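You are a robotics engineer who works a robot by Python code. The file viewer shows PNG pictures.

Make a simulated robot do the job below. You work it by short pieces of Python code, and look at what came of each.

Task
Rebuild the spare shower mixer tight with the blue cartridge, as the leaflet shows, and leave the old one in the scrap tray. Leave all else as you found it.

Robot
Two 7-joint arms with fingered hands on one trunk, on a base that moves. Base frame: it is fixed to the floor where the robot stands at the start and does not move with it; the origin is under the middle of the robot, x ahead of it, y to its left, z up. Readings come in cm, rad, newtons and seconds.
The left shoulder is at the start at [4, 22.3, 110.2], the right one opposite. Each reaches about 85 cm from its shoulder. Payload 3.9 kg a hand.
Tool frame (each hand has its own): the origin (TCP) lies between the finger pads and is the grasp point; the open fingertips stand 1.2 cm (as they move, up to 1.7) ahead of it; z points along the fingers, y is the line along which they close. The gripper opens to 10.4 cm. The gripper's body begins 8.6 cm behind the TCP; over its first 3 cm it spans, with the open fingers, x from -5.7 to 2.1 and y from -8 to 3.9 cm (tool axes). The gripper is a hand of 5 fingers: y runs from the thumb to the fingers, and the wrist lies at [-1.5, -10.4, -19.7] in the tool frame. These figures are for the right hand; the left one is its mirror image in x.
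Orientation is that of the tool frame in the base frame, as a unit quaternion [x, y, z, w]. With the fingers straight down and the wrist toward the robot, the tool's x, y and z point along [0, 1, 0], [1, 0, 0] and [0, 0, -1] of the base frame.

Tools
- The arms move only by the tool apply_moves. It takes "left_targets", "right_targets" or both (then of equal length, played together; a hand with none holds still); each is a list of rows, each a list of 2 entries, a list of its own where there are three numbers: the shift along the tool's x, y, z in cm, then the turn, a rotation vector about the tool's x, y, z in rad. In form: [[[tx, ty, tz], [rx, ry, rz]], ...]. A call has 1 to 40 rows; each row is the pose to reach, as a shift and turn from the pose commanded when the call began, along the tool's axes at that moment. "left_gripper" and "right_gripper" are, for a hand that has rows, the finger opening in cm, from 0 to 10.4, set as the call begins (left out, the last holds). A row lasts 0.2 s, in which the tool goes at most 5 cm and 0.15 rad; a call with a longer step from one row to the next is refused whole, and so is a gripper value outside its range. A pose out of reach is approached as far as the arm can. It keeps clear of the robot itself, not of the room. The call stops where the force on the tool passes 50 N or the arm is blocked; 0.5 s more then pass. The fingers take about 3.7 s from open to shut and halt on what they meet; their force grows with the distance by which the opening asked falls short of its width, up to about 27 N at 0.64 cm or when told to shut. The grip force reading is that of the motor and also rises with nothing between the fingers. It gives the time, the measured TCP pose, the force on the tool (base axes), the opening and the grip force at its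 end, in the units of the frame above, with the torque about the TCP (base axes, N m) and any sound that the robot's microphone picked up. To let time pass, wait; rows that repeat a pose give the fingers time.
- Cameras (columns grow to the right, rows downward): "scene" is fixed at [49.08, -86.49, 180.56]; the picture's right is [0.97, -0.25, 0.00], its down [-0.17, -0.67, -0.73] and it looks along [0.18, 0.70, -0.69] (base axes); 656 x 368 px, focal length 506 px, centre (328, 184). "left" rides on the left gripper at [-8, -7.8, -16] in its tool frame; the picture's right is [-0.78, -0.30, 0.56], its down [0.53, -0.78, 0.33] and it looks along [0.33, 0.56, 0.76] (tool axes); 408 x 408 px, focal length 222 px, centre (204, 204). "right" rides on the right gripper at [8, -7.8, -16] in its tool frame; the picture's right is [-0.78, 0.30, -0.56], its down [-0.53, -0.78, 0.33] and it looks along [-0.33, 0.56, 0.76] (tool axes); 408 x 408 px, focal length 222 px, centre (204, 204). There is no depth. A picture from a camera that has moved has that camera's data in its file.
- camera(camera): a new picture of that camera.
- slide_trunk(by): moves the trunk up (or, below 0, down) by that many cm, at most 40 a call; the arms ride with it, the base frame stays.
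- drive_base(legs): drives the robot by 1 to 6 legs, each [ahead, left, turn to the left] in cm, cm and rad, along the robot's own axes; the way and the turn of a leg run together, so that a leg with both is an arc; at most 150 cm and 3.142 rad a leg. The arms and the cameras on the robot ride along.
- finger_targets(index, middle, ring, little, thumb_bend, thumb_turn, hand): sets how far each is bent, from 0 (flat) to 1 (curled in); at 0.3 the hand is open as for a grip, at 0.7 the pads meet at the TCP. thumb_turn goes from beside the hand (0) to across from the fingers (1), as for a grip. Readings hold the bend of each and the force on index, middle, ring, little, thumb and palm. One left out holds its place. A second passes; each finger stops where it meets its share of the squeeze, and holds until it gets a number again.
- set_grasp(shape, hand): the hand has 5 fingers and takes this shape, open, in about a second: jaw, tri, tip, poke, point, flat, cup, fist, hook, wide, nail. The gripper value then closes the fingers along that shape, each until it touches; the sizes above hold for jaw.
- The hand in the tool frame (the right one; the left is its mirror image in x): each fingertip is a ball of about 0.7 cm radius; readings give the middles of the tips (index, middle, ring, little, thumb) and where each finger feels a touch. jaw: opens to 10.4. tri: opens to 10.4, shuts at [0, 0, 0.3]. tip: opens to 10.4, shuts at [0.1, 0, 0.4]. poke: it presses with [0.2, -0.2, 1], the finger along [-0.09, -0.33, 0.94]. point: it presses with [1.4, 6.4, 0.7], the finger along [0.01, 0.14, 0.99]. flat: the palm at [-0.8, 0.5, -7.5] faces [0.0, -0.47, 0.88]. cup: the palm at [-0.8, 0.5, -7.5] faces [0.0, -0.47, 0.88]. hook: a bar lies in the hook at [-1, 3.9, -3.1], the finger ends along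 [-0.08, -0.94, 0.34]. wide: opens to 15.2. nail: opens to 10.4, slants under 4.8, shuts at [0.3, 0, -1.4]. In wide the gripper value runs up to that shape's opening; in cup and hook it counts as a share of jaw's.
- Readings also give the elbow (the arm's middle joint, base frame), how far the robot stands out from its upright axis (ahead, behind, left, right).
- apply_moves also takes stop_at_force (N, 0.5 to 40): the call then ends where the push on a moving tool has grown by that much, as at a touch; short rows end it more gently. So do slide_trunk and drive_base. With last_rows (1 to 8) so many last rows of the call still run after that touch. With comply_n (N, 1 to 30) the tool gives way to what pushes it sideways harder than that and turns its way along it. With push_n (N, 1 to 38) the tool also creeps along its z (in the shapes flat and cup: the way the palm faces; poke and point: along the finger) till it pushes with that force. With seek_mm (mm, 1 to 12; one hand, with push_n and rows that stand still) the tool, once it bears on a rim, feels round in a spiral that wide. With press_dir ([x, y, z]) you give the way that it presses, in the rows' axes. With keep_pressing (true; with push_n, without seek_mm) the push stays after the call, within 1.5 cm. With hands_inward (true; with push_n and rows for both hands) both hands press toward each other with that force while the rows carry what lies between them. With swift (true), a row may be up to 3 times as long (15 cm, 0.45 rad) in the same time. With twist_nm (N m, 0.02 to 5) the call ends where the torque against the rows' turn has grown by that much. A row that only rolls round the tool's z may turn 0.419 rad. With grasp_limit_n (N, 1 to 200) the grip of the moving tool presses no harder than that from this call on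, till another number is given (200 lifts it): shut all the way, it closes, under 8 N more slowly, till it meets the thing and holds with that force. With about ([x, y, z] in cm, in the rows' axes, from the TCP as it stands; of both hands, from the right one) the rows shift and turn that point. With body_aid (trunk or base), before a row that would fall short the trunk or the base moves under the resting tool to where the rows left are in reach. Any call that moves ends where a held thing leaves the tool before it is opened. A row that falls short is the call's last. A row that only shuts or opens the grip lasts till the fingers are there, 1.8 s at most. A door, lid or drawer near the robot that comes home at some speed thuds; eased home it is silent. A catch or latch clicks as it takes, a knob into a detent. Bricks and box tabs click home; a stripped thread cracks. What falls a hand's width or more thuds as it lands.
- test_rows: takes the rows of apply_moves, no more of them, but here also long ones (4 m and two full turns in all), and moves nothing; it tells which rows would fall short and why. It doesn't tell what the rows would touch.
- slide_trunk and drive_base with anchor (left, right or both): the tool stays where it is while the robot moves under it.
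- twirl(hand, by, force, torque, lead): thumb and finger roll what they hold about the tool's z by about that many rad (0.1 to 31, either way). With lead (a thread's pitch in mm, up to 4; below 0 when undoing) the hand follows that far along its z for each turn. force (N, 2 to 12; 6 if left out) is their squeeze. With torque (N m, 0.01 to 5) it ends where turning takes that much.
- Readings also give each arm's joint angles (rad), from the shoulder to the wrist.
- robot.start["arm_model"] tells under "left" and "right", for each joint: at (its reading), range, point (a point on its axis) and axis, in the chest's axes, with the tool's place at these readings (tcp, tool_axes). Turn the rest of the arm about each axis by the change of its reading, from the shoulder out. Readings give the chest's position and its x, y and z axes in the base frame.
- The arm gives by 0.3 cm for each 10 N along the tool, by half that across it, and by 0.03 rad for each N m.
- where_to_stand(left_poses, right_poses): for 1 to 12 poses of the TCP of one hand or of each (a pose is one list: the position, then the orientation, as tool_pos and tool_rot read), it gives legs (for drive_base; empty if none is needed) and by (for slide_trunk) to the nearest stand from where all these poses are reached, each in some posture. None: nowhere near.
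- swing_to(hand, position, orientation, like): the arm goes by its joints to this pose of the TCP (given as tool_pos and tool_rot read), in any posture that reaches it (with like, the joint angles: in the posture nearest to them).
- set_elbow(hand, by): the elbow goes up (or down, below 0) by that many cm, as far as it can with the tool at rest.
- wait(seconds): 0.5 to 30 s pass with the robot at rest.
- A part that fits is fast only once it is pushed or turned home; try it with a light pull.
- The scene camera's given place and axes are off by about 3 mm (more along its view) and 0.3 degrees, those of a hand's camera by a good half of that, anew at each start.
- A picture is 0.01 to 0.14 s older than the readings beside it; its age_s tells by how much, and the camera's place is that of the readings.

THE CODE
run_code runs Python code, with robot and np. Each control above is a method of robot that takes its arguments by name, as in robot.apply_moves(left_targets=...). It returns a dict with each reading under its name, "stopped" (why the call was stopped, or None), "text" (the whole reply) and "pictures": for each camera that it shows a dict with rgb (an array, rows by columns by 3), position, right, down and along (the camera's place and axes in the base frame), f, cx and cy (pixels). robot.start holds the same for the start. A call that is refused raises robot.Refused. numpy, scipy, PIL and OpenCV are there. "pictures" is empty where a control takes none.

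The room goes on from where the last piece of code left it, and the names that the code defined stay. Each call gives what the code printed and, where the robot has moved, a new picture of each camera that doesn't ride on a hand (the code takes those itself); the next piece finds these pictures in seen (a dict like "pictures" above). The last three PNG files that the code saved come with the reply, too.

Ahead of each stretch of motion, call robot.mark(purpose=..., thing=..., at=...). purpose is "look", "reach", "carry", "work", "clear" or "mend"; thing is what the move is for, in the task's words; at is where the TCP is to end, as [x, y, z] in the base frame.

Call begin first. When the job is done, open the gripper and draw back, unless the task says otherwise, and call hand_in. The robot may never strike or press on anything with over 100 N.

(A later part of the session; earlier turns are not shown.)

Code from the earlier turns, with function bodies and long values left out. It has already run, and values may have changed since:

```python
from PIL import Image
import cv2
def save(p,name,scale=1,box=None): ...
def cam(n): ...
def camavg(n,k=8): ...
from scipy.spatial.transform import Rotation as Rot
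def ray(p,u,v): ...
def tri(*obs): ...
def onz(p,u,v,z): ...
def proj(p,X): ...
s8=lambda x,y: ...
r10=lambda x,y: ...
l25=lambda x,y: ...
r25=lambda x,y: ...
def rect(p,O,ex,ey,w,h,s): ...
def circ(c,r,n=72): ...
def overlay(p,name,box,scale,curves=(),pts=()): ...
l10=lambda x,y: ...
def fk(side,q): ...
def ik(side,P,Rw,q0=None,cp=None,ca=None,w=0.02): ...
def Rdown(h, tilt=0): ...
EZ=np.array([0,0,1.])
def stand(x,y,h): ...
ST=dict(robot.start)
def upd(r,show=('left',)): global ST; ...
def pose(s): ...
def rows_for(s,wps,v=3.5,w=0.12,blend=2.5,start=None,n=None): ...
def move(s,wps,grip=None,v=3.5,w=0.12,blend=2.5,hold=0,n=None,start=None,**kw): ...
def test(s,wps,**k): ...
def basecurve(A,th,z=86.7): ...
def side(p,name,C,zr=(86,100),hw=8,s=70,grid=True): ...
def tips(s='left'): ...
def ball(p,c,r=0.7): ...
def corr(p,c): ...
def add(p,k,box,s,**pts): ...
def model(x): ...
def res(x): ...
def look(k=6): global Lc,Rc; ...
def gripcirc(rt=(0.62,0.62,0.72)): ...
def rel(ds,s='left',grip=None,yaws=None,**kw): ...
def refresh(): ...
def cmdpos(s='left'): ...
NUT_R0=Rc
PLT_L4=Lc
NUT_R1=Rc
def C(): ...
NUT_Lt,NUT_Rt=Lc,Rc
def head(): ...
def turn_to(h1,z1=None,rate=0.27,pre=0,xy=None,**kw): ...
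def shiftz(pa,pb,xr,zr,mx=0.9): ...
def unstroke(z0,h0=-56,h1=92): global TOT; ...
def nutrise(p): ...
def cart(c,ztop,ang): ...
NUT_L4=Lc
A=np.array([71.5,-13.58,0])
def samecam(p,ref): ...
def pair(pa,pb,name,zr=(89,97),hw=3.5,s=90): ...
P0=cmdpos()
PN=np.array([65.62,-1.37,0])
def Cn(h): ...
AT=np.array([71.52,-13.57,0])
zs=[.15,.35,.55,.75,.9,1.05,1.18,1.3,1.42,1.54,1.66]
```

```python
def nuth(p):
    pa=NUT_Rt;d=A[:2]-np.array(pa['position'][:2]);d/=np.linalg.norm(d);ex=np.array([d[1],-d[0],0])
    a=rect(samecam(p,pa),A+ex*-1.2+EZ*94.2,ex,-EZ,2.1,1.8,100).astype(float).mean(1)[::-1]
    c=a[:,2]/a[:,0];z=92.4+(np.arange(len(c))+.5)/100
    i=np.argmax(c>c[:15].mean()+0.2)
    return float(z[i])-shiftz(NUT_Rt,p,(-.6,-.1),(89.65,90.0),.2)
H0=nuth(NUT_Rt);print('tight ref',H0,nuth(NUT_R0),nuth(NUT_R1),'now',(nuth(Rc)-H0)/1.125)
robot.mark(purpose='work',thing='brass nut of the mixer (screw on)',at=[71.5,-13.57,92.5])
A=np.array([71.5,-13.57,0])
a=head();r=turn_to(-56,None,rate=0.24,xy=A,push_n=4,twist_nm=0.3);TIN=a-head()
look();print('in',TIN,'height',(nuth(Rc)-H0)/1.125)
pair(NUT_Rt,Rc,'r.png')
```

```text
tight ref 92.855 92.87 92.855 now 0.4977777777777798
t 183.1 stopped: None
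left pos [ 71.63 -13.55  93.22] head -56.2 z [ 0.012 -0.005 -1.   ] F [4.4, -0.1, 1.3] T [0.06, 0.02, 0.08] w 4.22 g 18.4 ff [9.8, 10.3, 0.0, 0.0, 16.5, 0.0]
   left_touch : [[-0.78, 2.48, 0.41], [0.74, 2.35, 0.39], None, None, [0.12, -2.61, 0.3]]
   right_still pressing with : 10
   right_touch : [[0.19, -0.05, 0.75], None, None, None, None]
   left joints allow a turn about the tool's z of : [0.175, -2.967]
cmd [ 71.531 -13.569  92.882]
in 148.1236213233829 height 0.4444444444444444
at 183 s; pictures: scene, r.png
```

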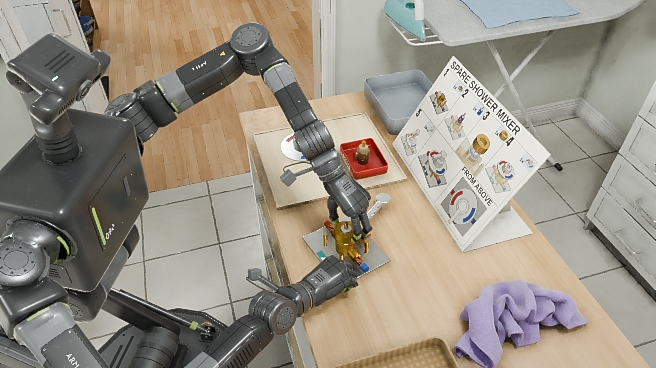

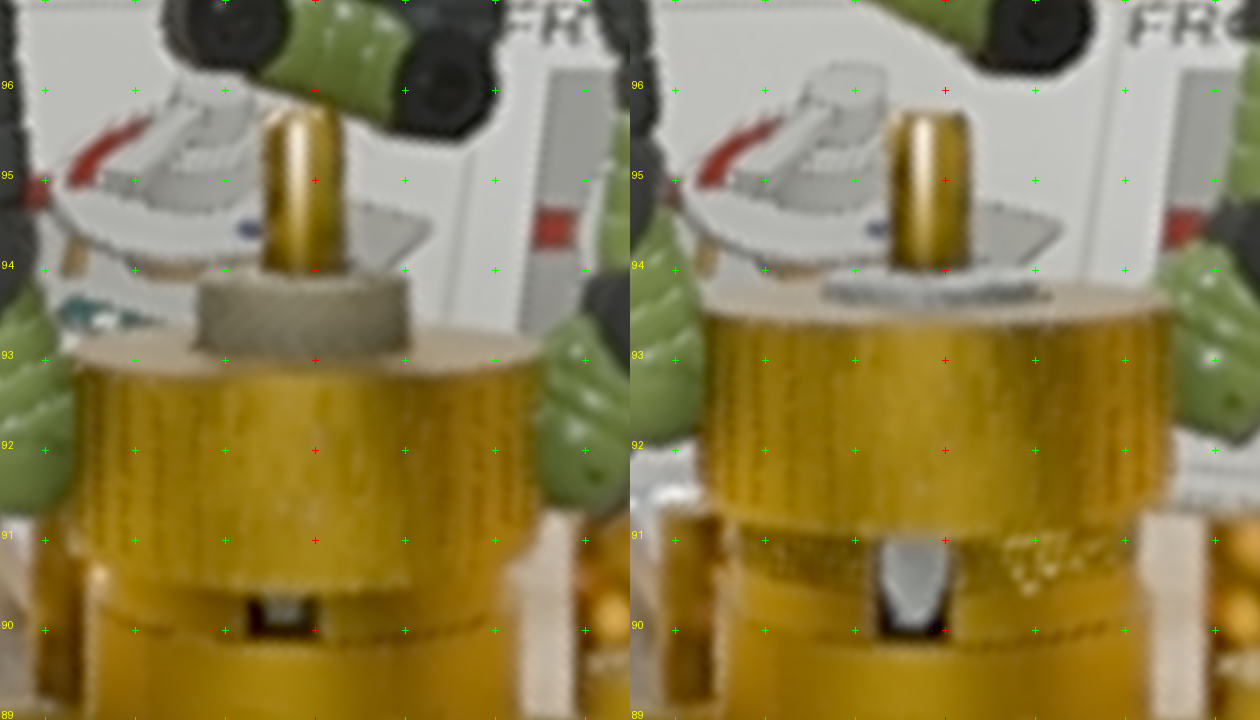

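```python
def nuth(p):
    pa=NUT_Rt;d=A[:2]-np.array(pa['position'][:2]);d/=np.linalg.norm(d);ex=np.array([d[1],-d[0],0])
    a=rect(samecam(p,pa),A+ex*-1.2+EZ*94.2,ex,-EZ,2.1,1.8,100).astype(float).mean(1)[::-1]
    c=a[:,2]/a[:,0];z=92.4+(np.arange(len(c))+.5)/100
    i=np.argmax(c>c[:15].mean()+0.2)
    s1=shiftz(NUT_Rt,p,(-6.8,-5.5),(87.2,89.2),.2);s2=shiftz(NUT_Rt,p,(4.9,6.5),(87.0,89.0),.2)
    print('  top edge',round(z[i],3),'pipe shifts',s1,s2)
    return (float(z[i])-(s1+s2)/2-92.855)/1.125
h=nuth(Rc);print(h)
def instroke(h,rate=0.29,tw=0.3):
    global TIN
    turn_to(92,92.47+h,rate=0.38,pre=3,left_gripper=6.0,xy=A)
    rel([0],grip=0);a=head()
    r=turn_to(-56,cmdpos()[2]-0.13,rate=rate,twist_nm=tw);TIN+=a-head()
    look();h=nuth(Rc);print('in',TIN,'height',h);print();return h
for k in range(6):
    h1=instroke(h);ok=0.025<h-h1<0.1;h=h1
    if ST['stopped'] or not ok or h<0.12:break
pair(NUT_Rt,Rc,'r.png')
```

```text
None, [0.08, -2.67, 0.28]]
   right_mean force : [-1.25, 0.12, 9.84]
   right_still pressing with : 10
   right_touch : [[0.26, 0.14, 0.66], None, None, None, None]
   left joints allow a turn about the tool's z of : [2.793, -0.349]
t 191.4 stopped: None
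left pos [ 71.58 -13.52  92.99] head -56.5 z [ 0.012 -0.005 -1.   ] F [1.7, -1.8, 0.6] T [0.02, 0.0, 0.06] w 4.2 g 18.2 ff [9.5, 9.8, 0.0, 0.0, 16.4, 0.0]
   left_touch : [[-0.85, 2.45, 0.31], [0.67, 2.54, 0.38], None, None, [0.07, -2.49, 0.31]]
   right_still pressing with : 10
   right_touch : [[0.22, -0.01, 0.7], None, None, None, None]
   left joints allow a turn about the tool's z of : [0.175, -2.967]
cmd [ 71.476 -13.575  92.745]
  top edge 93.265 pipe shifts -0.03 -0.02
in 296.9530121202223 height 0.3866666666666687

t 194.9 stopped: None
left pos [ 71.47 -13.46  92.94] head 92.7 z [ 0.006  0.    -1.   ] F [-0.8, 0.2, -0.3] T [0.01, -0.04, -0.04] w 6.14 g 0.0 ff [0.0, 0.0, 0.0, 0.0, 0.0, 0.0]
   right_still pressing with : 10
   right_touch : [[0.16, 0.02, 0.69], None, None, None, None]
   left joints allow a turn about the tool's z of : [2.793, -0.349]
cmd [ 71.469 -13.553  92.91 ]
t 196.6 stopped: None
left pos [ 71.58 -13.49  93.  ] head 92.5 z [ 0.006  0.    -1.   ] F [-1.0, 1.9, 0.5] T [0.01, 0.01, 0.01] w 4.31 g 18.1 ff [8.2, 9.8, 0.0, 0.0, 15.4, 0.0]
   left_mean force : [-0.33, 1.11, 0.02]
   left_touch : [[-0.82, 2.31, 0.4], [0.78, 2.36, 0.37], None, None, [-0.09, -2.66, 0.35]]
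   right_mean force : [-1.15, 0.0, 9.85]
   right_still pressing with : 10
   right_touch : [[0.2, 0.12, 0.72], None, None, None, None]
   left joints allow a turn about the tool's z of : [2.793, -0.349]
t 199.1 stopped: None
left pos [ 71.49 -13.53  92.86] head -56.8 z [ 0.016  0.001 -1.   ] F [4.0, -2.3, -0.1] T [0.03, 0.02, 0.04] w 4.15 g 18.3 ff [10.2, 11.5, 0.0, 0.1, 16.6, 0.1]
   left_touch : [[-0.78, 2.4, 0.38], [0.79, 2.36, 0.41], None, None, [-0.09, -2.6, 0.31]]
   right_still pressing with : 10
   right_touch : [[0.17, 0.05, 0.67], None, None, None, None]
   left joints allow a turn about the tool's z of : [0.175, -2.967]
cmd [ 71.452 -13.56   92.808]
  top edge 93.205 pipe shifts -0.02 -0.015
in 446.23222428905626 height 0.3266666666666727

t 203.5 stopped: None
left pos [ 71.71 -13.63  92.66] head 92.9 z [ 0.006  0.002 -1.   ] F [0.0, -0.7, 0.8] T [-0.03, 0.03, 0.03] w 6.04 g 0.1 ff [0.0, 0.0, 0.0, 0.0, 0.1, 0.0]
   right_still pressing with : 10
   right_touch : [[0.22, 0.09, 0.76], None, None, None, None]
   left joints allow a turn about the tool's z of : [2.793, -0.349]
cmd [ 71.505 -13.552  92.783]
t 205.0 stopped: None
left pos [ 71.55 -13.68  92.71] head 92.7 z [ 0.006  0.002 -1.   ] F [-0.4, -0.5, 0.0] T [-0.04, 0.0, -0.05] w 4.34 g 18.2 ff [8.9, 8.9, 0.0, 0.0, 17.1, 0.0]
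   left_mean force : [-0.29, 0.19, 0.15]
   left_touch : [[-0.72, 2.44, 0.39], [0.77, 2.55, 0.41], None, None, [0.0, -2.47, 0.33]]
   right_mean force : [-1.14, 0.08, 9.96]
   right_still pressing with : 10
   right_touch : [[0.2, 0.14, 0.73], None, None, None, None]
   left joints allow a turn about the tool's z of : [2.793, -0.349]
t 207.5 stopped: None
left pos [ 71.52 -13.64  92.62] head -56.5 z [ 0.013 -0.002 -1.   ] F [-1.0, -1.8, 0.3] T [-0.03, 0.04, 0.02] w 4.09 g 17.9 ff [9.1, 8.6, 0.1, 0.0, 16.5, 0.1]
   left_touch : [[-0.8, 2.49, 0.42], [0.67, 2.44, 0.35], None, None, [0.08, -2.54, 0.24]]
   right_still pressing with : 10
   right_touch : [[0.2, 0.05, 0.73], None, None, None, None]
   left joints allow a turn about the tool's z of : [0.175, -2.967]
cmd [ 71.549 -13.577  92.659]
  top edge 93.115 pipe shifts -0.02 -0.01
in 595.4874609244357 height 0.2444444444444495

t 211.0 stopped: None
left pos [ 71.58 -13.7   92.89] head 92.6 z [ 0.004  0.    -1.   ] F [0.5, 0.2, 0.0] T [-0.02, 0.01, 0.0] w 6.06 g 0.0 ff [0.0, 0.0, 0.0, 0.0, 0.0, 0.0]
   right_still pressing with : 10
   right_touch : [[0.22, 0.09, 0.67], None, None, None, None]
   left joints allow a turn about the tool's z of : [2.793, -0.349]
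cmd [ 71.456 -13.56   92.685]
t 212.5 stopped: None
left pos [ 71.51 -13.52  92.83] head 92.4 z [ 0.002  0.    -1.   ] F [-0.5, 1.9, 0.2] T [0.01, 0.01, 0.06] w 4.25 g 17.9 ff [8.3, 9.6, 0.1, 0.0, 16.7, 0.0]
   left_mean force : [-0.05, 0.55, 0.16]
   left_touch : [[-0.77, 2.44, 0.44], [0.81, 2.43, 0.37], None, None, [-0.02, -2.64, 0.36]]
   right_mean force : [-1.17, 0.09, 9.9]
   right_still pressing with : 10
   right_touch : [[0.17, 0.09, 0.65], None, None, None, None]
   left joints allow a turn about the tool's z of : [2.793, -0.349]
t 214.9 stopped: None
left pos [ 71.44 -13.59  92.59] head -56.0 z [ 0.011 -0.003 -1.   ] F [0.0, -0.3, -0.1] T [0.03, 0.0, 0.06] w 4.21 g 17.7 ff [8.4, 9.8, 0.1, 0.1, 17.2, 0.0]
   left_touch : [[-0.89, 2.4, 0.39], [0.88, 2.57, 0.4], None, None, [0.24, -2.47, 0.31]]
   right_still pressing with : 10
   right_touch : [[0.21, 0.06, 0.7], None, None, None, None]
   left joints allow a turn about the tool's z of : [0.175, -2.967]
cmd [ 71.485 -13.569  92.605]
  top edge 93.065 pipe shifts -0.015 -0.01
in 743.9260018512061 height 0.19777777777778738

t 218.4 stopped: None
left pos [ 71.55 -13.61  92.8 ] head 92.2 z [ 0.004  0.    -1.   ] F [1.4, 0.1, 0.3] T [0.03, 0.04, 0.03] w 6.04 g 0.1 ff [0.0, 0.1, 0.0, 0.0, 0.0, 0.0]
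   right_still pressing with : 10
   right_touch : [[0.15, 0.07, 0.81], None, None, None, None]
   left joints allow a turn about the tool's z of : [2.793, -0.349]
cmd [ 71.471 -13.602  92.607]
t 219.9 stopped: None
left pos [ 71.54 -13.56  92.76] head 91.9 z [ 0.004 -0.002 -1.   ] F [-0.3, 1.2, -0.4] T [-0.04, 0.0, 0.0] w 4.26 g 17.8 ff [8.5, 9.3, 0.0, 0.1, 17.6, 0.0]
   left_mean force : [-0.17, 0.27, 0.03]
   left_touch : [[-0.82, 2.42, 0.35], [0.68, 2.36, 0.44], None, None, [-0.05, -2.55, 0.3]]
   right_mean force : [-0.81, -0.01, 9.84]
   right_still pressing with : 10
   right_touch : [[0.16, 0.06, 0.62], None, None, None, None]
   left joints allow a turn about the tool's z of : [2.793, -0.349]
t 222.3 stopped: None
left pos [ 71.64 -13.55  92.56] head -56.3 z [ 0.014 -0.004 -1.   ] F [3.4, -2.6, 1.3] T [0.05, 0.08, 0.02] w 4.2 g 18.0 ff [9.9, 10.4, 0.1, 0.1, 16.1, 0.1]
   left_touch : [[-0.83, 2.49, 0.46], [0.72, 2.58, 0.49], None, None, [-0.13, -2.54, 0.34]]
   right_still pressing with : 10
   right_touch : [[0.22, 0.08, 0.69], None, None, None, None]
   left joints allow a turn about the tool's z of : [0.175, -2.967]
cmd [ 71.498 -13.612  92.491]
  top edge 92.975 pipe shifts -0.02 -0.02
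in 892.159762217642 height 0.12444444444444495

t 226.2 stopped: None
left pos [ 71.46 -13.44  92.63] head 92.4 z [ 0.002  0.    -1.   ] F [0.2, 0.7, 0.0] T [0.01, 0.01, -0.05] w 6.05 g 0.0 ff [0.0, 0.0, 0.0, 0.0, 0.1, 0.1]
   right_still pressing with : 10
   right_touch : [[0.14, 0.07, 0.66], None, None, None, None]
   left joints allow a turn about the tool's z of : [2.793, -0.349]
cmd [ 71.454 -13.553  92.594]
t 227.7 stopped: None
left pos [ 71.43 -13.44  92.61] head 92.2 z [ 0.002  0.    -1.   ] F [-0.3, 1.1, -1.2] T [-0.03, -0.02, -0.02] w 4.24 g 17.5 ff [8.9, 9.3, 0.0, 0.0, 17.5, 0.0]
   left_mean force : [-0.17, 0.23, 0.01]
   left_touch : [[-0.69, 2.31, 0.36], [0.72, 2.3, 0.43], None, None, [-0.03, -2.67, 0.32]]
   right_mean force : [-0.56, 0.04, 10.07]
   right_still pressing with : 10
   right_touch : [[0.22, 0.14, 0.71], None, None, None, None]
   left joints allow a turn about the tool's z of : [2.793, -0.349]
t 230.1 stopped: None
left pos [ 71.56 -13.63  92.54] head -56.0 z [ 0.013 -0.    -1.   ] F [2.9, -4.8, -0.6] T [-0.04, -0.04, 0.06] w 4.09 g 17.6 ff [9.3, 11.8, 0.1, 0.0, 16.2, 0.1]
   left_touch : [[-0.78, 2.39, 0.42], [0.75, 2.39, 0.49], None, None, [0.14, -2.61, 0.25]]
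   right_still pressing with : 10
   right_touch : [[0.24, 0.11, 0.73], None, None, None, None]
   left joints allow a turn about the tool's z of : [0.175, -2.967]
cmd [ 71.487 -13.522  92.485]
  top edge 92.925 pipe shifts -0.02 -0.01
in 1040.369439235045 height 0.07555555555556263
at 230 s; pictures: scene, r.png
```

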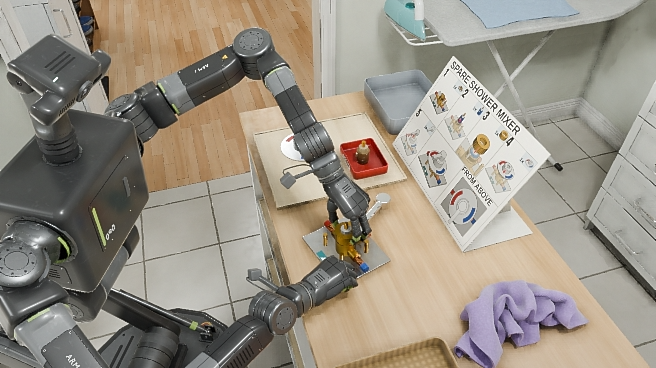

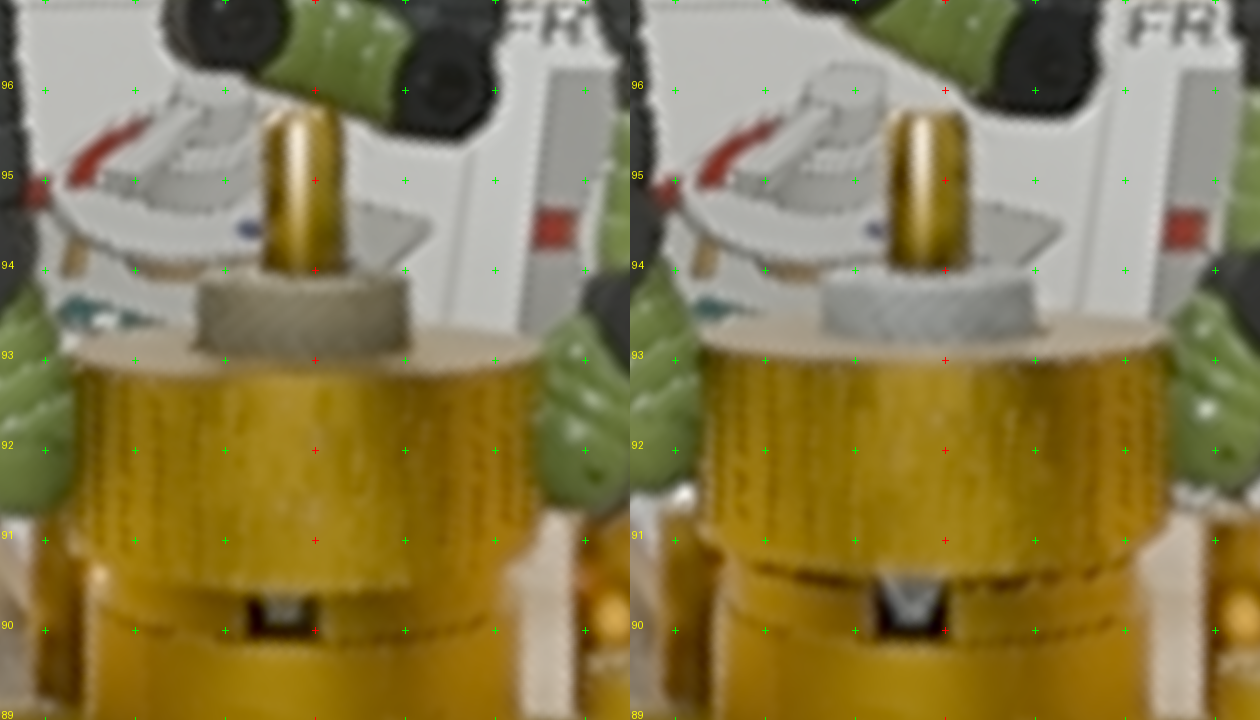

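```python
for k in range(2):
    h=instroke(max(0,(1440-TIN)/2400),rate=0.24 if k==0 else 0.18,tw=0.25);nutrise(Rc)
    if ST['stopped']:break
pair(NUT_Rt,Rc,'r.png')
```

```text
t 234.4 stopped: None
left pos [ 71.45 -13.68  92.56] head 92.4 z [ 0.006  0.002 -1.   ] F [0.0, -0.3, -0.1] T [0.02, -0.04, -0.04] w 5.99 g 0.1 ff [0.0, 0.0, 0.0, 0.0, 0.1, 0.0]
   right_still pressing with : 10
   right_touch : [[0.16, 0.1, 0.73], None, None, None, None]
   left joints allow a turn about the tool's z of : [2.793, -0.349]
cmd [ 71.542 -13.537  92.597]
t 235.9 stopped: None
left pos [ 71.41 -13.67  92.54] head 92.1 z [ 0.008  0.002 -1.   ] F [1.3, 0.4, -0.2] T [-0.05, 0.03, 0.05] w 4.37 g 17.8 ff [8.8, 8.6, 0.1, 0.0, 17.6, 0.1]
   left_mean force : [0.01, -0.03, 0.09]
   left_touch : [[-0.8, 2.57, 0.41], [0.8, 2.42, 0.39], None, None, [-0.03, -2.57, 0.31]]
   right_mean force : [-0.54, 0.13, 9.89]
   right_still pressing with : 10
   right_touch : [[0.22, 0.11, 0.69], None, None, None, None]
   left joints allow a turn about the tool's z of : [2.793, -0.349]
t 238.8 stopped: None
left pos [ 71.63 -13.51  92.54] head -56.1 z [ 0.007 -0.002 -1.   ] F [2.0, -2.4, 0.5] T [-0.01, 0.03, 0.02] w 4.28 g 18.1 ff [9.0, 10.0, 0.0, 0.0, 16.5, 0.0]
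   left_touch : [[-0.8, 2.47, 0.38], [0.79, 2.51, 0.42], None, None, [0.07, -2.64, 0.32]]
   right_still pressing with : 10
   right_touch : [[0.19, 0.13, 0.65], None, None, None, None]
   left joints allow a turn about the tool's z of : [0.175, -2.967]
cmd [ 71.527 -13.574  92.496]
  top edge 92.855 pipe shifts -0.01 -0.01
in 1188.4970115755784 height 0.008888888888893436

slot bottom (fixed) 0.005 nut lower edge 0.13
t 242.3 stopped: None
left pos [ 71.46 -13.61  92.59] head 92.3 z [ 0.002 -0.002 -1.   ] F [0.5, 0.1, -0.9] T [0.02, -0.06, -0.01] w 6.01 g 0.1 ff [0.0, 0.0, 0.0, 0.1, 0.1, 0.0]
   right_still pressing with : 10
   right_touch : [[0.2, 0.09, 0.73], None, None, None, None]
   left joints allow a turn about the tool's z of : [2.793, -0.349]
cmd [ 71.452 -13.569  92.615]
t 243.8 stopped: None
left pos [ 71.51 -13.58  92.54] head 92.1 z [ 0.006 -0.002 -1.   ] F [0.8, 0.2, 0.1] T [-0.06, -0.02, -0.03] w 4.35 g 18.1 ff [9.3, 7.3, 0.1, 0.0, 16.9, 0.0]
   left_mean force : [0.19, 0.18, -0.06]
   left_touch : [[-0.71, 2.55, 0.36], [0.77, 2.43, 0.4], None, None, [-0.01, -2.46, 0.28]]
   right_mean force : [-0.68, 0.36, 10.02]
   right_still pressing with : 10
   right_touch : [[0.19, 0.16, 0.7], None, None, None, None]
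   left joints allow a turn about the tool's z of : [2.793, -0.349]
t 247.6 stopped: None
left pos [ 71.7  -13.61  92.44] head -56.1 z [ 0.009 -0.003 -1.   ] F [3.7, 0.0, 0.8] T [0.03, 0.0, 0.04] w 4.13 g 17.8 ff [8.6, 10.2, 0.1, 0.0, 16.8, 0.0]
   left_touch : [[-0.73, 2.42, 0.37], [0.69, 2.52, 0.37], None, None, [0.01, -2.46, 0.28]]
   right_still pressing with : 10
   right_touch : [[0.2, 0.07, 0.68], None, None, None, None]
   left joints allow a turn about the tool's z of : [0.175, -2.967]
cmd [ 71.472 -13.559  92.476]
  top edge 92.795 pipe shifts -0.015 -0.015
in 1336.6244307020665 height -0.040000000000001514

slot bottom (fixed) 0.0 nut lower edge 0.05
at 248 s; pictures: scene, r.png
```

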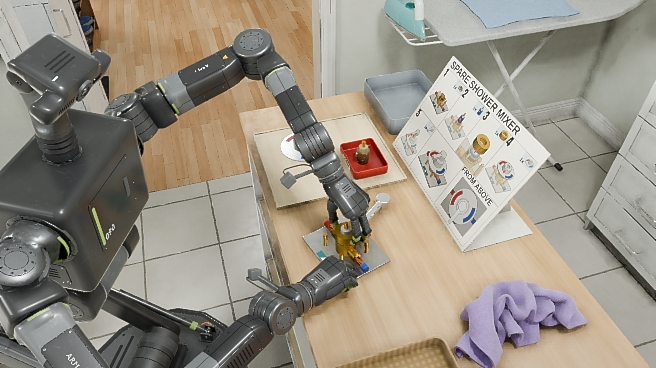

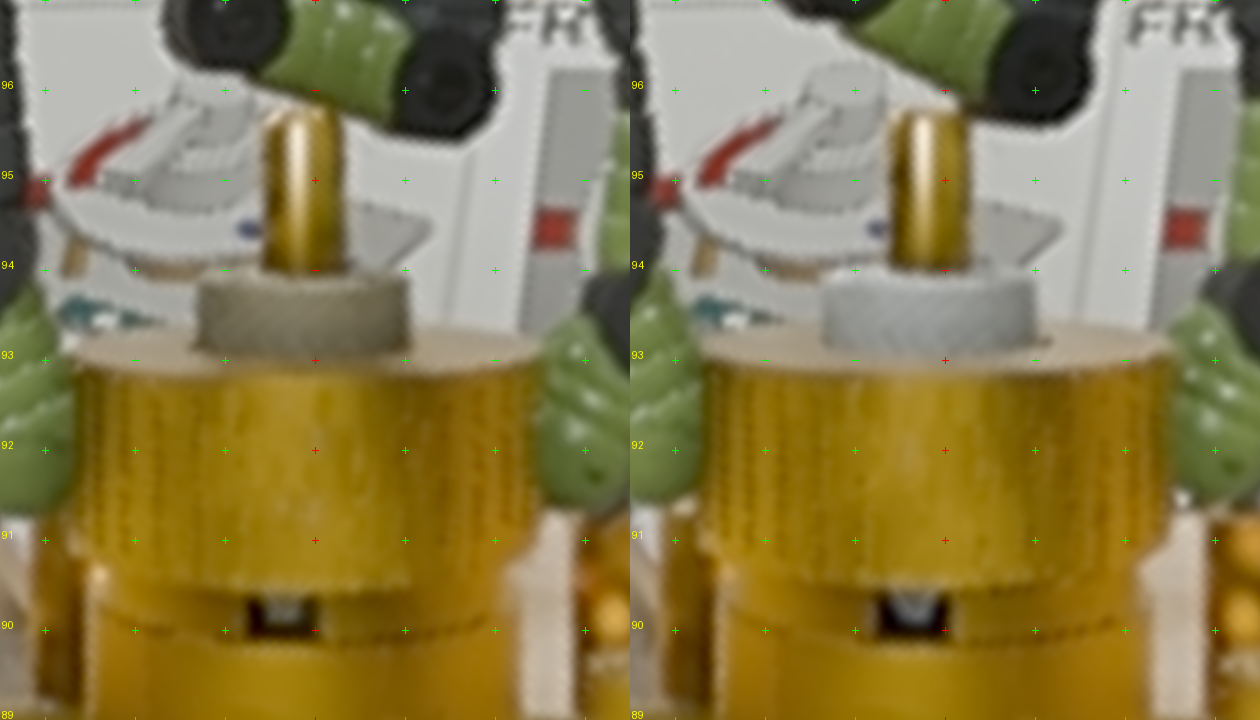

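```python
turn_to(92,92.5,rate=0.38,pre=3,left_gripper=6.0,xy=A)
rel([0],grip=0);a=head()
robot.mark(purpose='work',thing='brass nut of the mixer (tighten)',at=[71.5,-13.57,92.45])
steps=[.09,.17,.17,.17,.15,.13,.11,.1]+[.07]*21
ys=np.cumsum(steps);Rm=pose('left')[1]
rows=[[(Rm.T@EZ*-0.1*y/ys[-1]).tolist(),[0,0,float(y)]] for y in ys]
r=upd(robot.apply_moves(left_targets=rows,twist_nm=0.25));TIN+=a-head();print('in',TIN)
look();nutrise(Rc);gripcirc();print(ST['right_wrist_force'])
pair(NUT_Rt,Rc,'r.png');save(Lc,'l.png',5,(150,150,370,350))
```

```text
t 251.1 stopped: None
left pos [ 71.4  -13.51  92.5 ] head 92.2 z [ 0.004 -0.002 -1.   ] F [-0.7, -0.1, -0.7] T [0.03, 0.01, -0.05] w 6.05 g 0.0 ff [0.0, 0.1, 0.0, 0.0, 0.1, 0.0]
   right_still pressing with : 10
   right_touch : [[0.06, 0.03, 0.72], None, None, None, None]
   left joints allow a turn about the tool's z of : [2.793, -0.524]
cmd [ 71.517 -13.59   92.52 ]
t 252.8 stopped: None
left pos [ 71.41 -13.37  92.49] head 92.2 z [ 0.004 -0.002 -1.   ] F [-1.1, 1.9, -0.5] T [-0.07, 0.02, 0.06] w 4.28 g 18.4 ff [8.6, 8.6, 0.0, 0.0, 15.6, 0.1]
   left_mean force : [-0.23, 0.48, -0.19]
   left_touch : [[-0.87, 2.28, 0.48], [0.74, 2.26, 0.37], None, None, [0.1, -2.83, 0.38]]
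   right_mean force : [-0.65, 0.04, 9.84]
   right_still pressing with : 10
   right_touch : [[0.13, 0.03, 0.72], None, None, None, None]
   left joints allow a turn about the tool's z of : [2.793, -0.524]
t 259.8 stopped: stopped in row 29 (left hand): the torque grew by the amount asked; the commanded pose is now the measured one
left pos [ 71.7  -13.58  92.5 ] head -48.9 z [ 0.012 -0.004 -1.   ] F [2.9, -2.8, 0.3] T [-0.01, 0.05, 0.3] w 4.13 g 18.3 ff [9.6, 9.6, 0.1, 0.0, 17.2, 0.0]
   left_touch : [[-0.81, 2.34, 0.45], [0.74, 2.32, 0.37], None, None, [-0.07, -2.77, 0.37]]
   right_still pressing with : 10
   right_touch : [[0.16, 0.07, 0.71], None, None, None, None]
   left joints allow a turn about the tool's z of : [0.349, -2.967]
   stopped in row 29 (left hand) : the torque grew by the amount asked; the commanded pose is now the measured one
in 1477.691149766441
slot bottom (fixed) 0.005 nut lower edge -0.005
tips [[-0.88, 2.84, 0.4], [0.84, 2.77, 0.39], [-0.11, -3.13, 0.35]] centre(tool) [-0.136 -0.048] r 2.36 base [ 71.57  -13.635  92.149]
[-1.8, -1.0, 11.1]
at 260 s; pictures: scene, r.png, l.png
```

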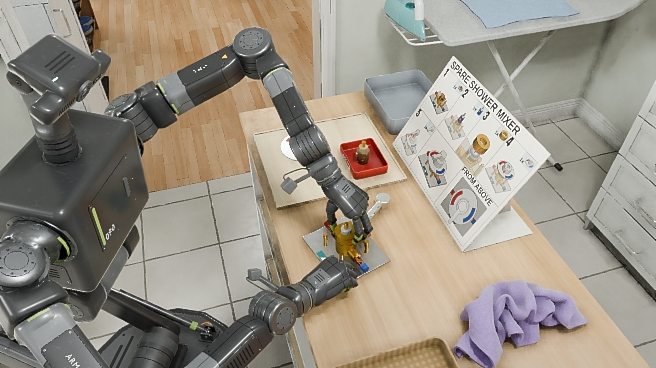

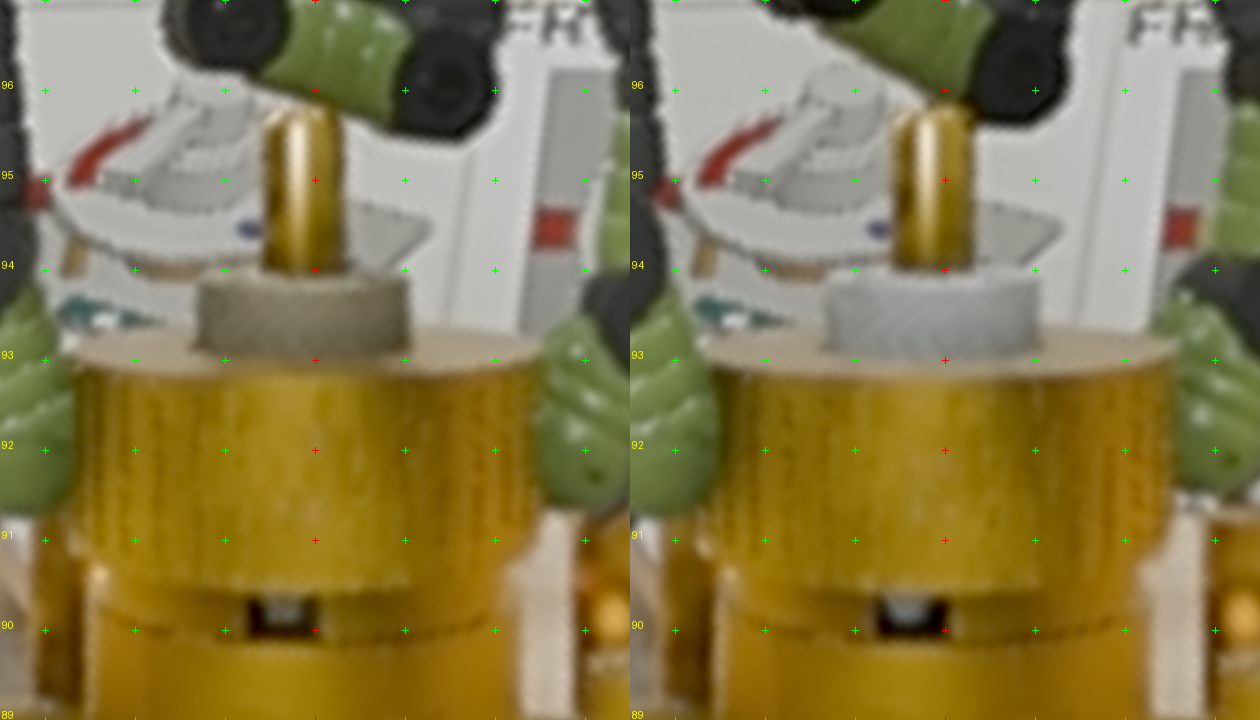

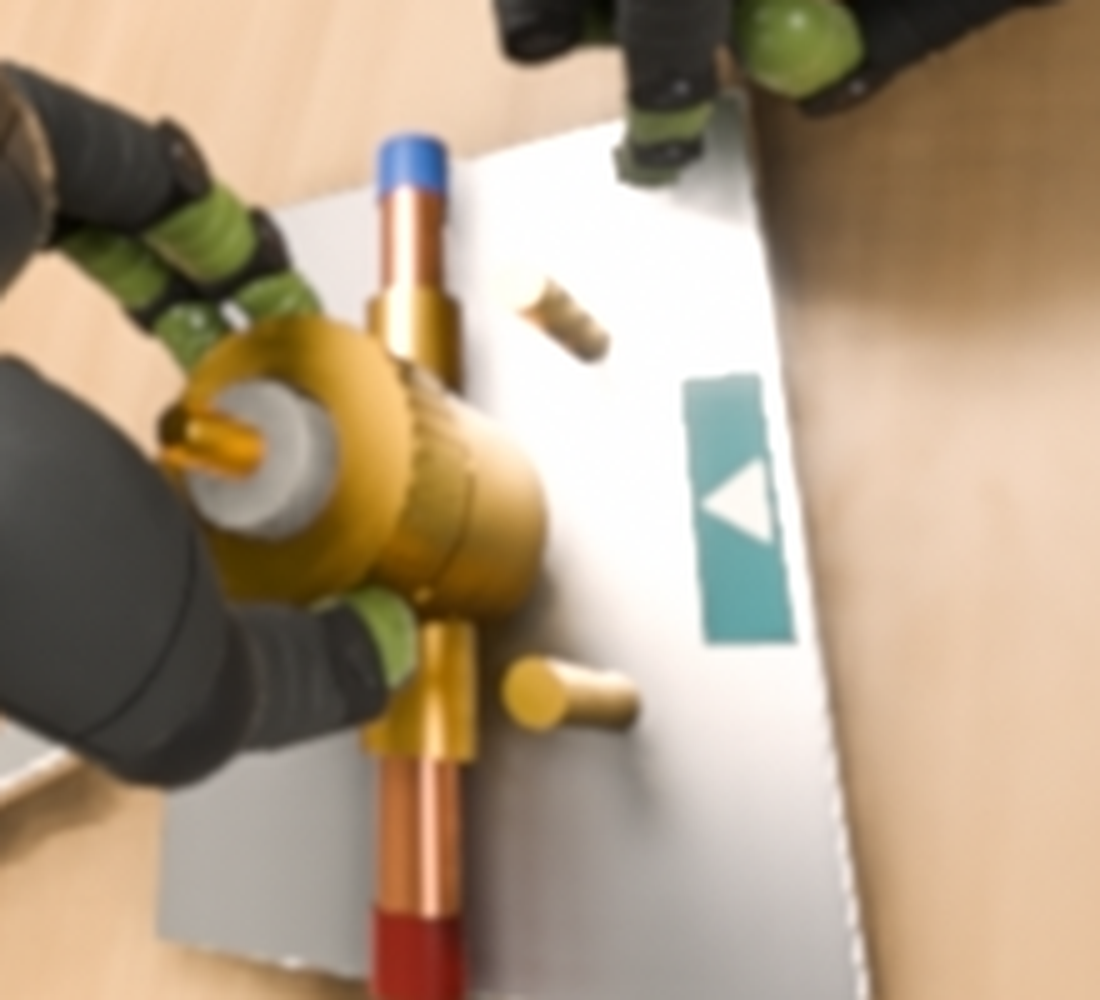

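```python
a=head()
rows=[[[0,0,0],[0,0,float(y)]] for y in np.arange(1,6)*0.018]
r=upd(robot.apply_moves(left_targets=rows,twist_nm=0.12));TIN+=a-head();print('in',TIN)
look();nutrise(Rc);gripcirc();print(ST['right_wrist_force'])
pair(NUT_Rt,Rc,'r.png',zr=(86,97),hw=6,s=55);save(Lc,'l.png',5,(150,150,370,350))
```

```text
t 261.8 stopped: None
left pos [ 71.69 -13.59  92.49] head -53.6 z [ 0.012 -0.004 -1.   ] F [1.2, -1.3, 0.4] T [-0.05, 0.03, 0.36] w 4.13 g 17.6 ff [10.0, 10.1, 0.0, 0.0, 17.7, 0.0]
   left_touch : [[-0.81, 2.39, 0.39], [0.78, 2.3, 0.42], None, None, [-0.02, -2.69, 0.35]]
   right_still pressing with : 10
   right_touch : [[0.2, 0.13, 0.71], None, None, None, None]
   left joints allow a turn about the tool's z of : [0.175, -2.967]
in 1482.4407866424465
slot bottom (fixed) 0.01 nut lower edge -0.01
tips [[-0.75, 2.78, 0.4], [0.84, 2.77, 0.39], [-0.11, -3.13, 0.35]] centre(tool) [ 0.027 -0.075] r 2.34 base [ 71.672 -13.515  92.139]
[-0.9, -0.3, 10.4]
at 262 s; pictures: scene, r.png, l.png
```

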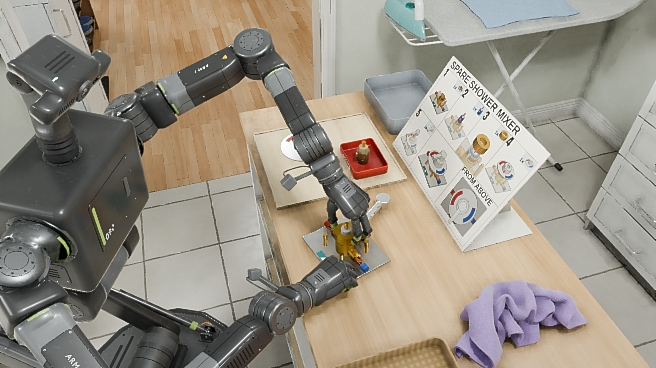

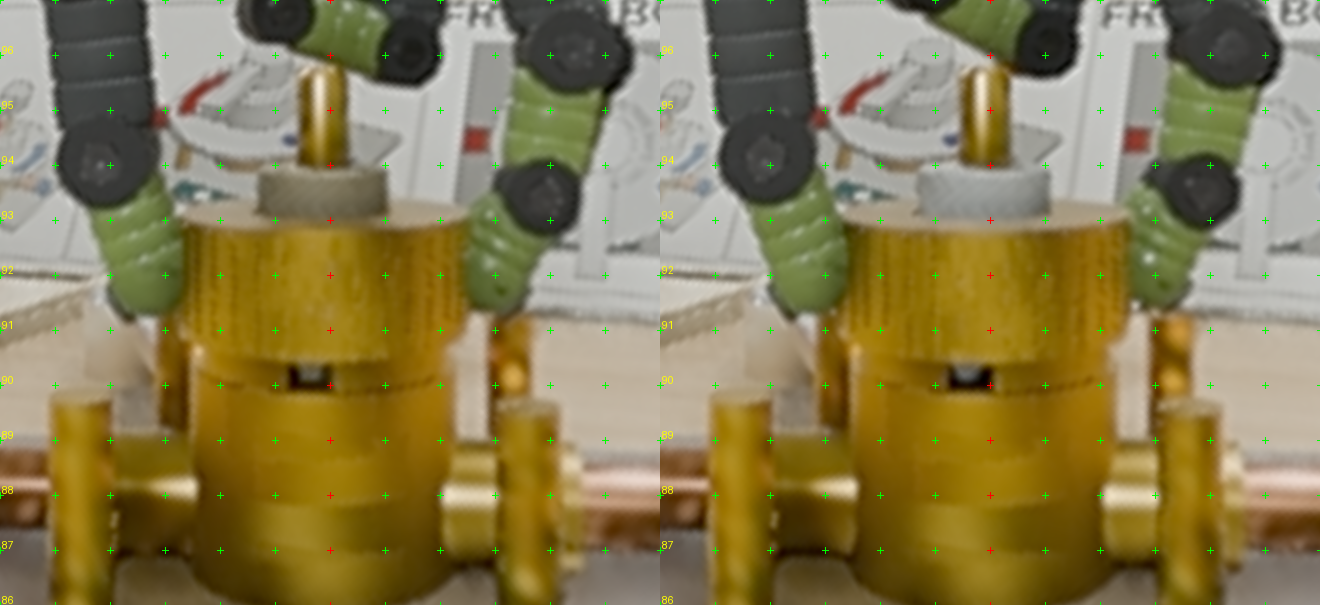

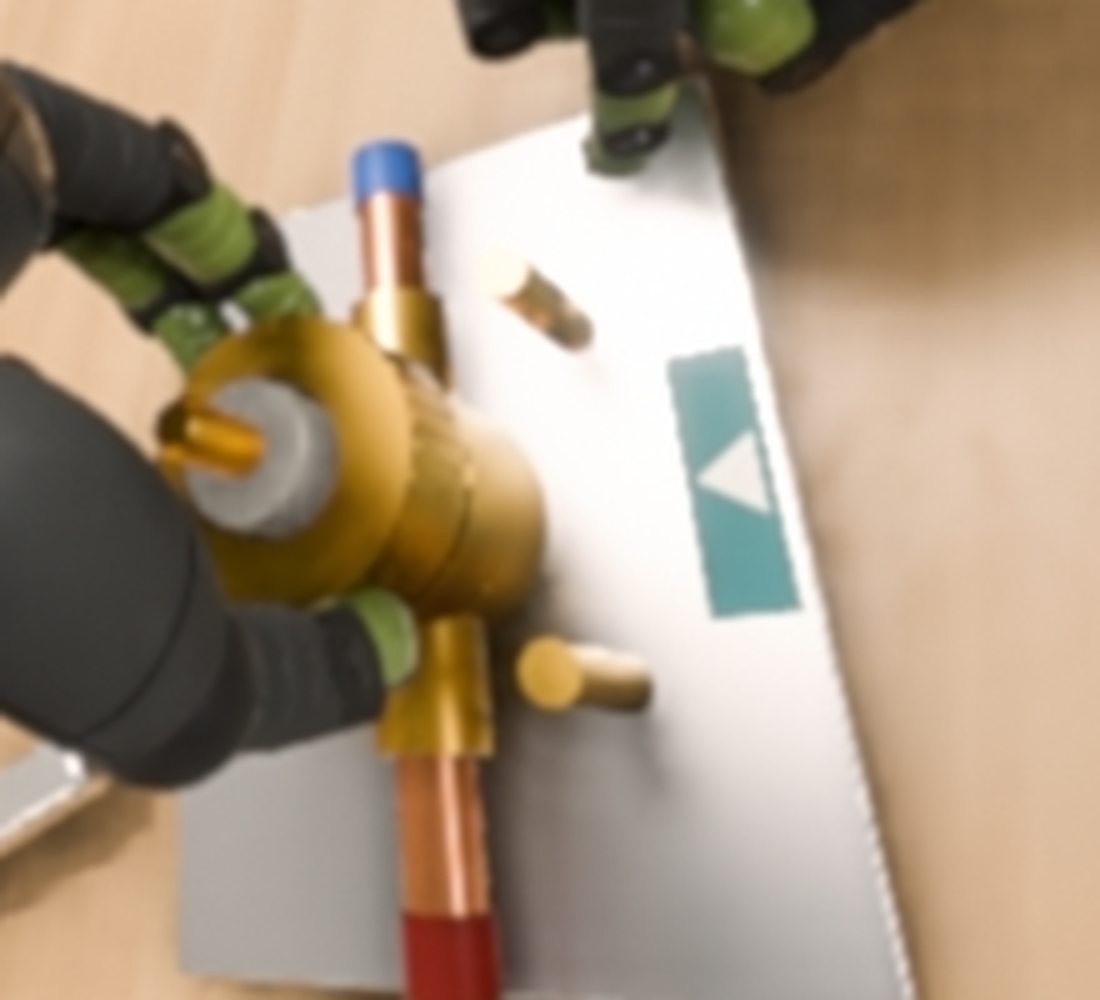

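```python
look(12);Lb,Rb=Lc,Rc
for xr,zr in[((-2,-.9),(90.3,90.8)),((.3,1.6),(90.25,90.75)),((1.4,2.1),(92.7,93.15)),((-2.3,-1.6),(92.7,93.15)),((.3,1.6),(89.6,90.15)),((-2,-.9),(89.6,90.15))]:
    print(xr,zr,shiftz(NUT_Rt,Rb,xr,zr,.2))
a=head()
rows=[[[0,0,0],[0,0,float(y)]] for y in [.025,.05,.075,.1,.1,.1]]
r=upd(robot.apply_moves(left_targets=rows,twist_nm=0.14));TIN+=a-head();print('in',TIN)
look(12);gripcirc()
def two(pa,pb,name,box,s):
    ims=[Image.fromarray(np.clip(p['rgb'],0,255).astype('uint8')).crop(box).resize(((box[2]-box[0])*s,(box[3]-box[1])*s),Image.BICUBIC) for p in(pa,pb)]
    im=Image.new('RGB',(ims[0].width*2,ims[0].height));im.paste(ims[0],(0,0));im.paste(ims[1],(ims[0].width,0));im.save(name)
two(Lb,Lc,'l.png',(215,215,255,275),16)
def unwrap(p):
    pa=NUT_Rt;d=A[:2]-np.array(pa['position'][:2]);d/=np.linalg.norm(d);ex=np.array([d[1],-d[0],0]);d=np.r_[d,0]
    an,zz=np.meshgrid(np.radians(np.arange(-70,70,.125)),np.linspace(92.8,91.2,120))
    X=A-0.12*ex+2.58*(np.sin(an)[...,None]*ex-np.cos(an)[...,None]*d)+zz[...,None]*EZ
    uv=proj(pa,X).astype('float32')-.5
    g=cv2.remap(np.asarray(p['rgb'],'float32')[...,0],uv[...,0],uv[...,1],cv2.INTER_CUBIC)
    g=g-cv2.GaussianBlur(g,(0,0),30);g=np.vstack([g,np.tile(g.mean(0),(80,1))])
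    return np.clip(128+g*12,0,255).astype('uint8')
Image.fromarray(np.vstack([unwrap(p) for p in(NUT_Rt,Rb,Rc)])).save('r.png')
```

```text
(-2, -0.9) (90.3, 90.8) -0.015
(0.3, 1.6) (90.25, 90.75) -0.01
(1.4, 2.1) (92.7, 93.15) -0.015
(-2.3, -1.6) (92.7, 93.15) -0.005
(0.3, 1.6) (89.6, 90.15) -0.005
(-2, -0.9) (89.6, 90.15) -0.01
t 263.6 stopped: None
left pos [ 71.79 -13.5   92.54] head -59.4 z [ 0.008 -0.008 -1.   ] F [3.9, -3.5, -0.5] T [-0.03, -0.01, 0.27] w 4.07 g 18.5 ff [10.9, 9.0, 0.1, 0.1, 14.5, 0.0]
   left_mean force : [2.4, -3.15, -0.11]
   left_touch : [[-0.81, 2.4, 0.43], [0.81, 2.36, 0.29], None, None, [0.27, -2.61, 0.22]]
   right_mean force : [-1.33, -0.29, 10.04]
   right_still pressing with : 10
   right_touch : [[0.22, 0.13, 0.7], None, None, None, None]
   left joints allow a turn about the tool's z of : [0.175, -3.142]
in 1488.171283535218
tips [[-0.88, 2.74, 0.38], [0.93, 2.73, 0.36], [0.36, -3.15, 0.34]] centre(tool) [ 0.009 -0.097] r 2.35 base [ 71.752 -13.415  92.189]
at 264 s; pictures: scene, l.png, r.png
```

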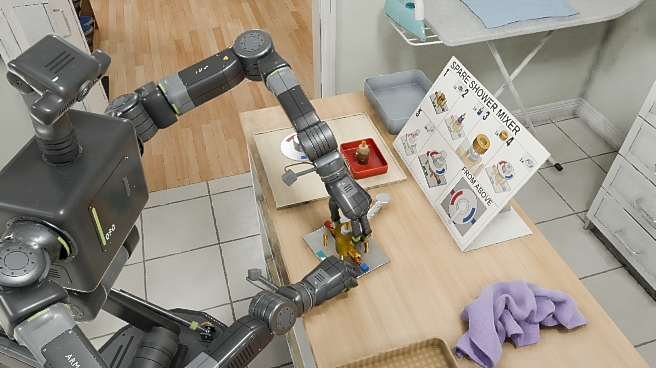

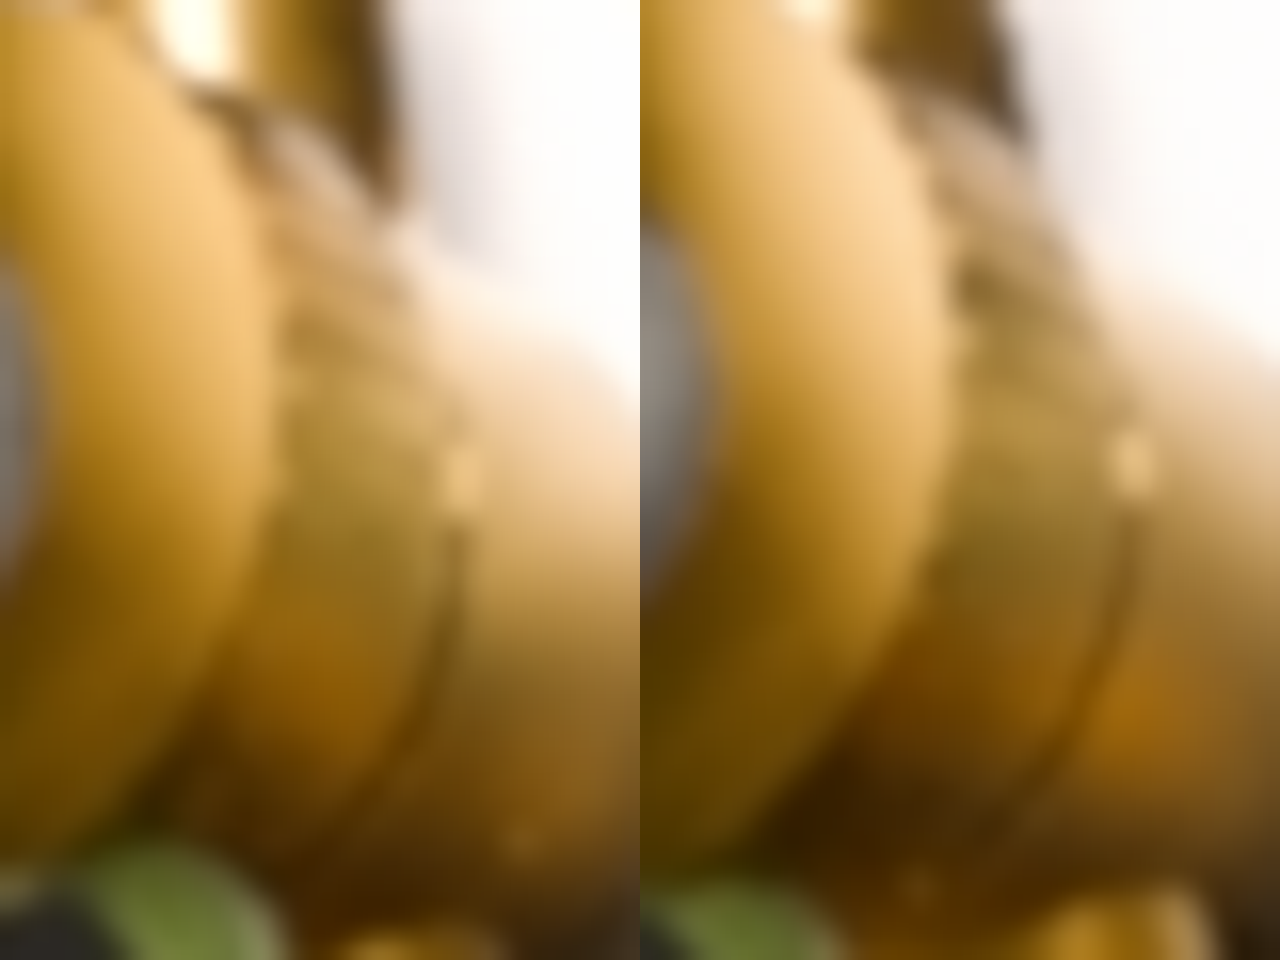

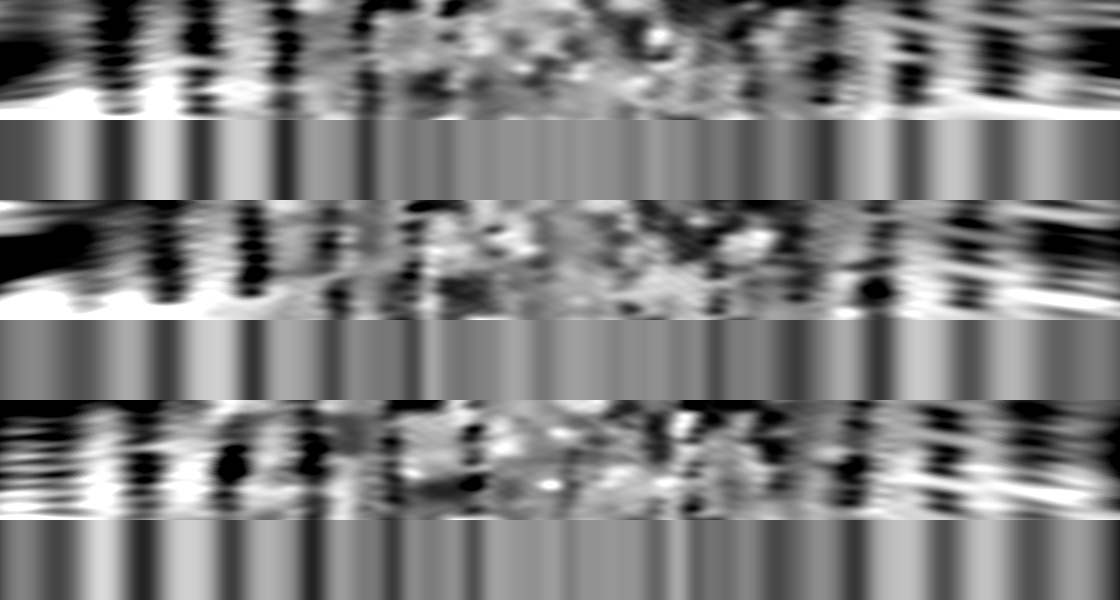

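```python
robot.mark(purpose='clear',thing='brass nut of the mixer',at=[71.6,-13.6,99])
r=rel([0],grip=6.6)
look();NUT_Rdone=Rc;nutrise(Rc)
PP=np.array([70.25,25.72,0])
robot.mark(purpose='reach',thing='trim plate of the mixer',at=[70.25,25.72,88.8])
P0=cmdpos()
r=move('left',[(np.r_[P0[:2],100.5],Rdown(-55)),(PP+98*EZ,Rdown(-25)),(PP+91.0*EZ,Rdown(-24.9))],grip=7.4,v=3.8,blend=2.5,start=C())
look();print(cmdpos())
cs=[circ(PP+90.05*EZ,1.3),circ(PP+87.35*EZ,6.6)]
overlay(Lc,'a.png',(150,150,370,350),5,cs);overlay(PLT_L4,'b.png',(150,150,370,350),5,cs)
side(Rc,'r.png',A,(86,100),7,75)
```

```text
t 266.7 stopped: None
left pos [ 71.67 -13.65  92.52] head -59.9 z [ 0.006 -0.007 -1.   ] F [-1.5, 0.1, -0.4] T [0.0, -0.02, 0.02] w 6.65 g 0.1 ff [0.0, 0.0, 0.0, 0.1, 0.1, 0.0]
   left_mean force : [0.38, -0.21, 0.0]
   right_mean force : [-0.89, -0.47, 10.18]
   right_still pressing with : 10
   right_touch : [[0.18, 0.1, 0.7], None, None, None, None]
   left joints allow a turn about the tool's z of : [0.175, -3.142]
slot bottom (fixed) 0.005 nut lower edge -0.02
t 271.2 stopped: None
left pos [70.36 25.52 91.19] head -24.7 z [ 0.004  0.    -1.   ] F [-0.6, -0.9, 0.0] T [0.03, -0.01, 0.03] w 7.4 g 0.0 ff [0.0, 0.0, 0.0, 0.1, 0.1, 0.1]
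   right_still pressing with : 10
   right_touch : [[0.12, 0.09, 0.68], None, None, None, None]
   left joints allow a turn about the tool's z of : [0.0, -5.934]
[70.246 25.744 91.119]
at 271 s; pictures: scene, a.png, b.png, r.png
```

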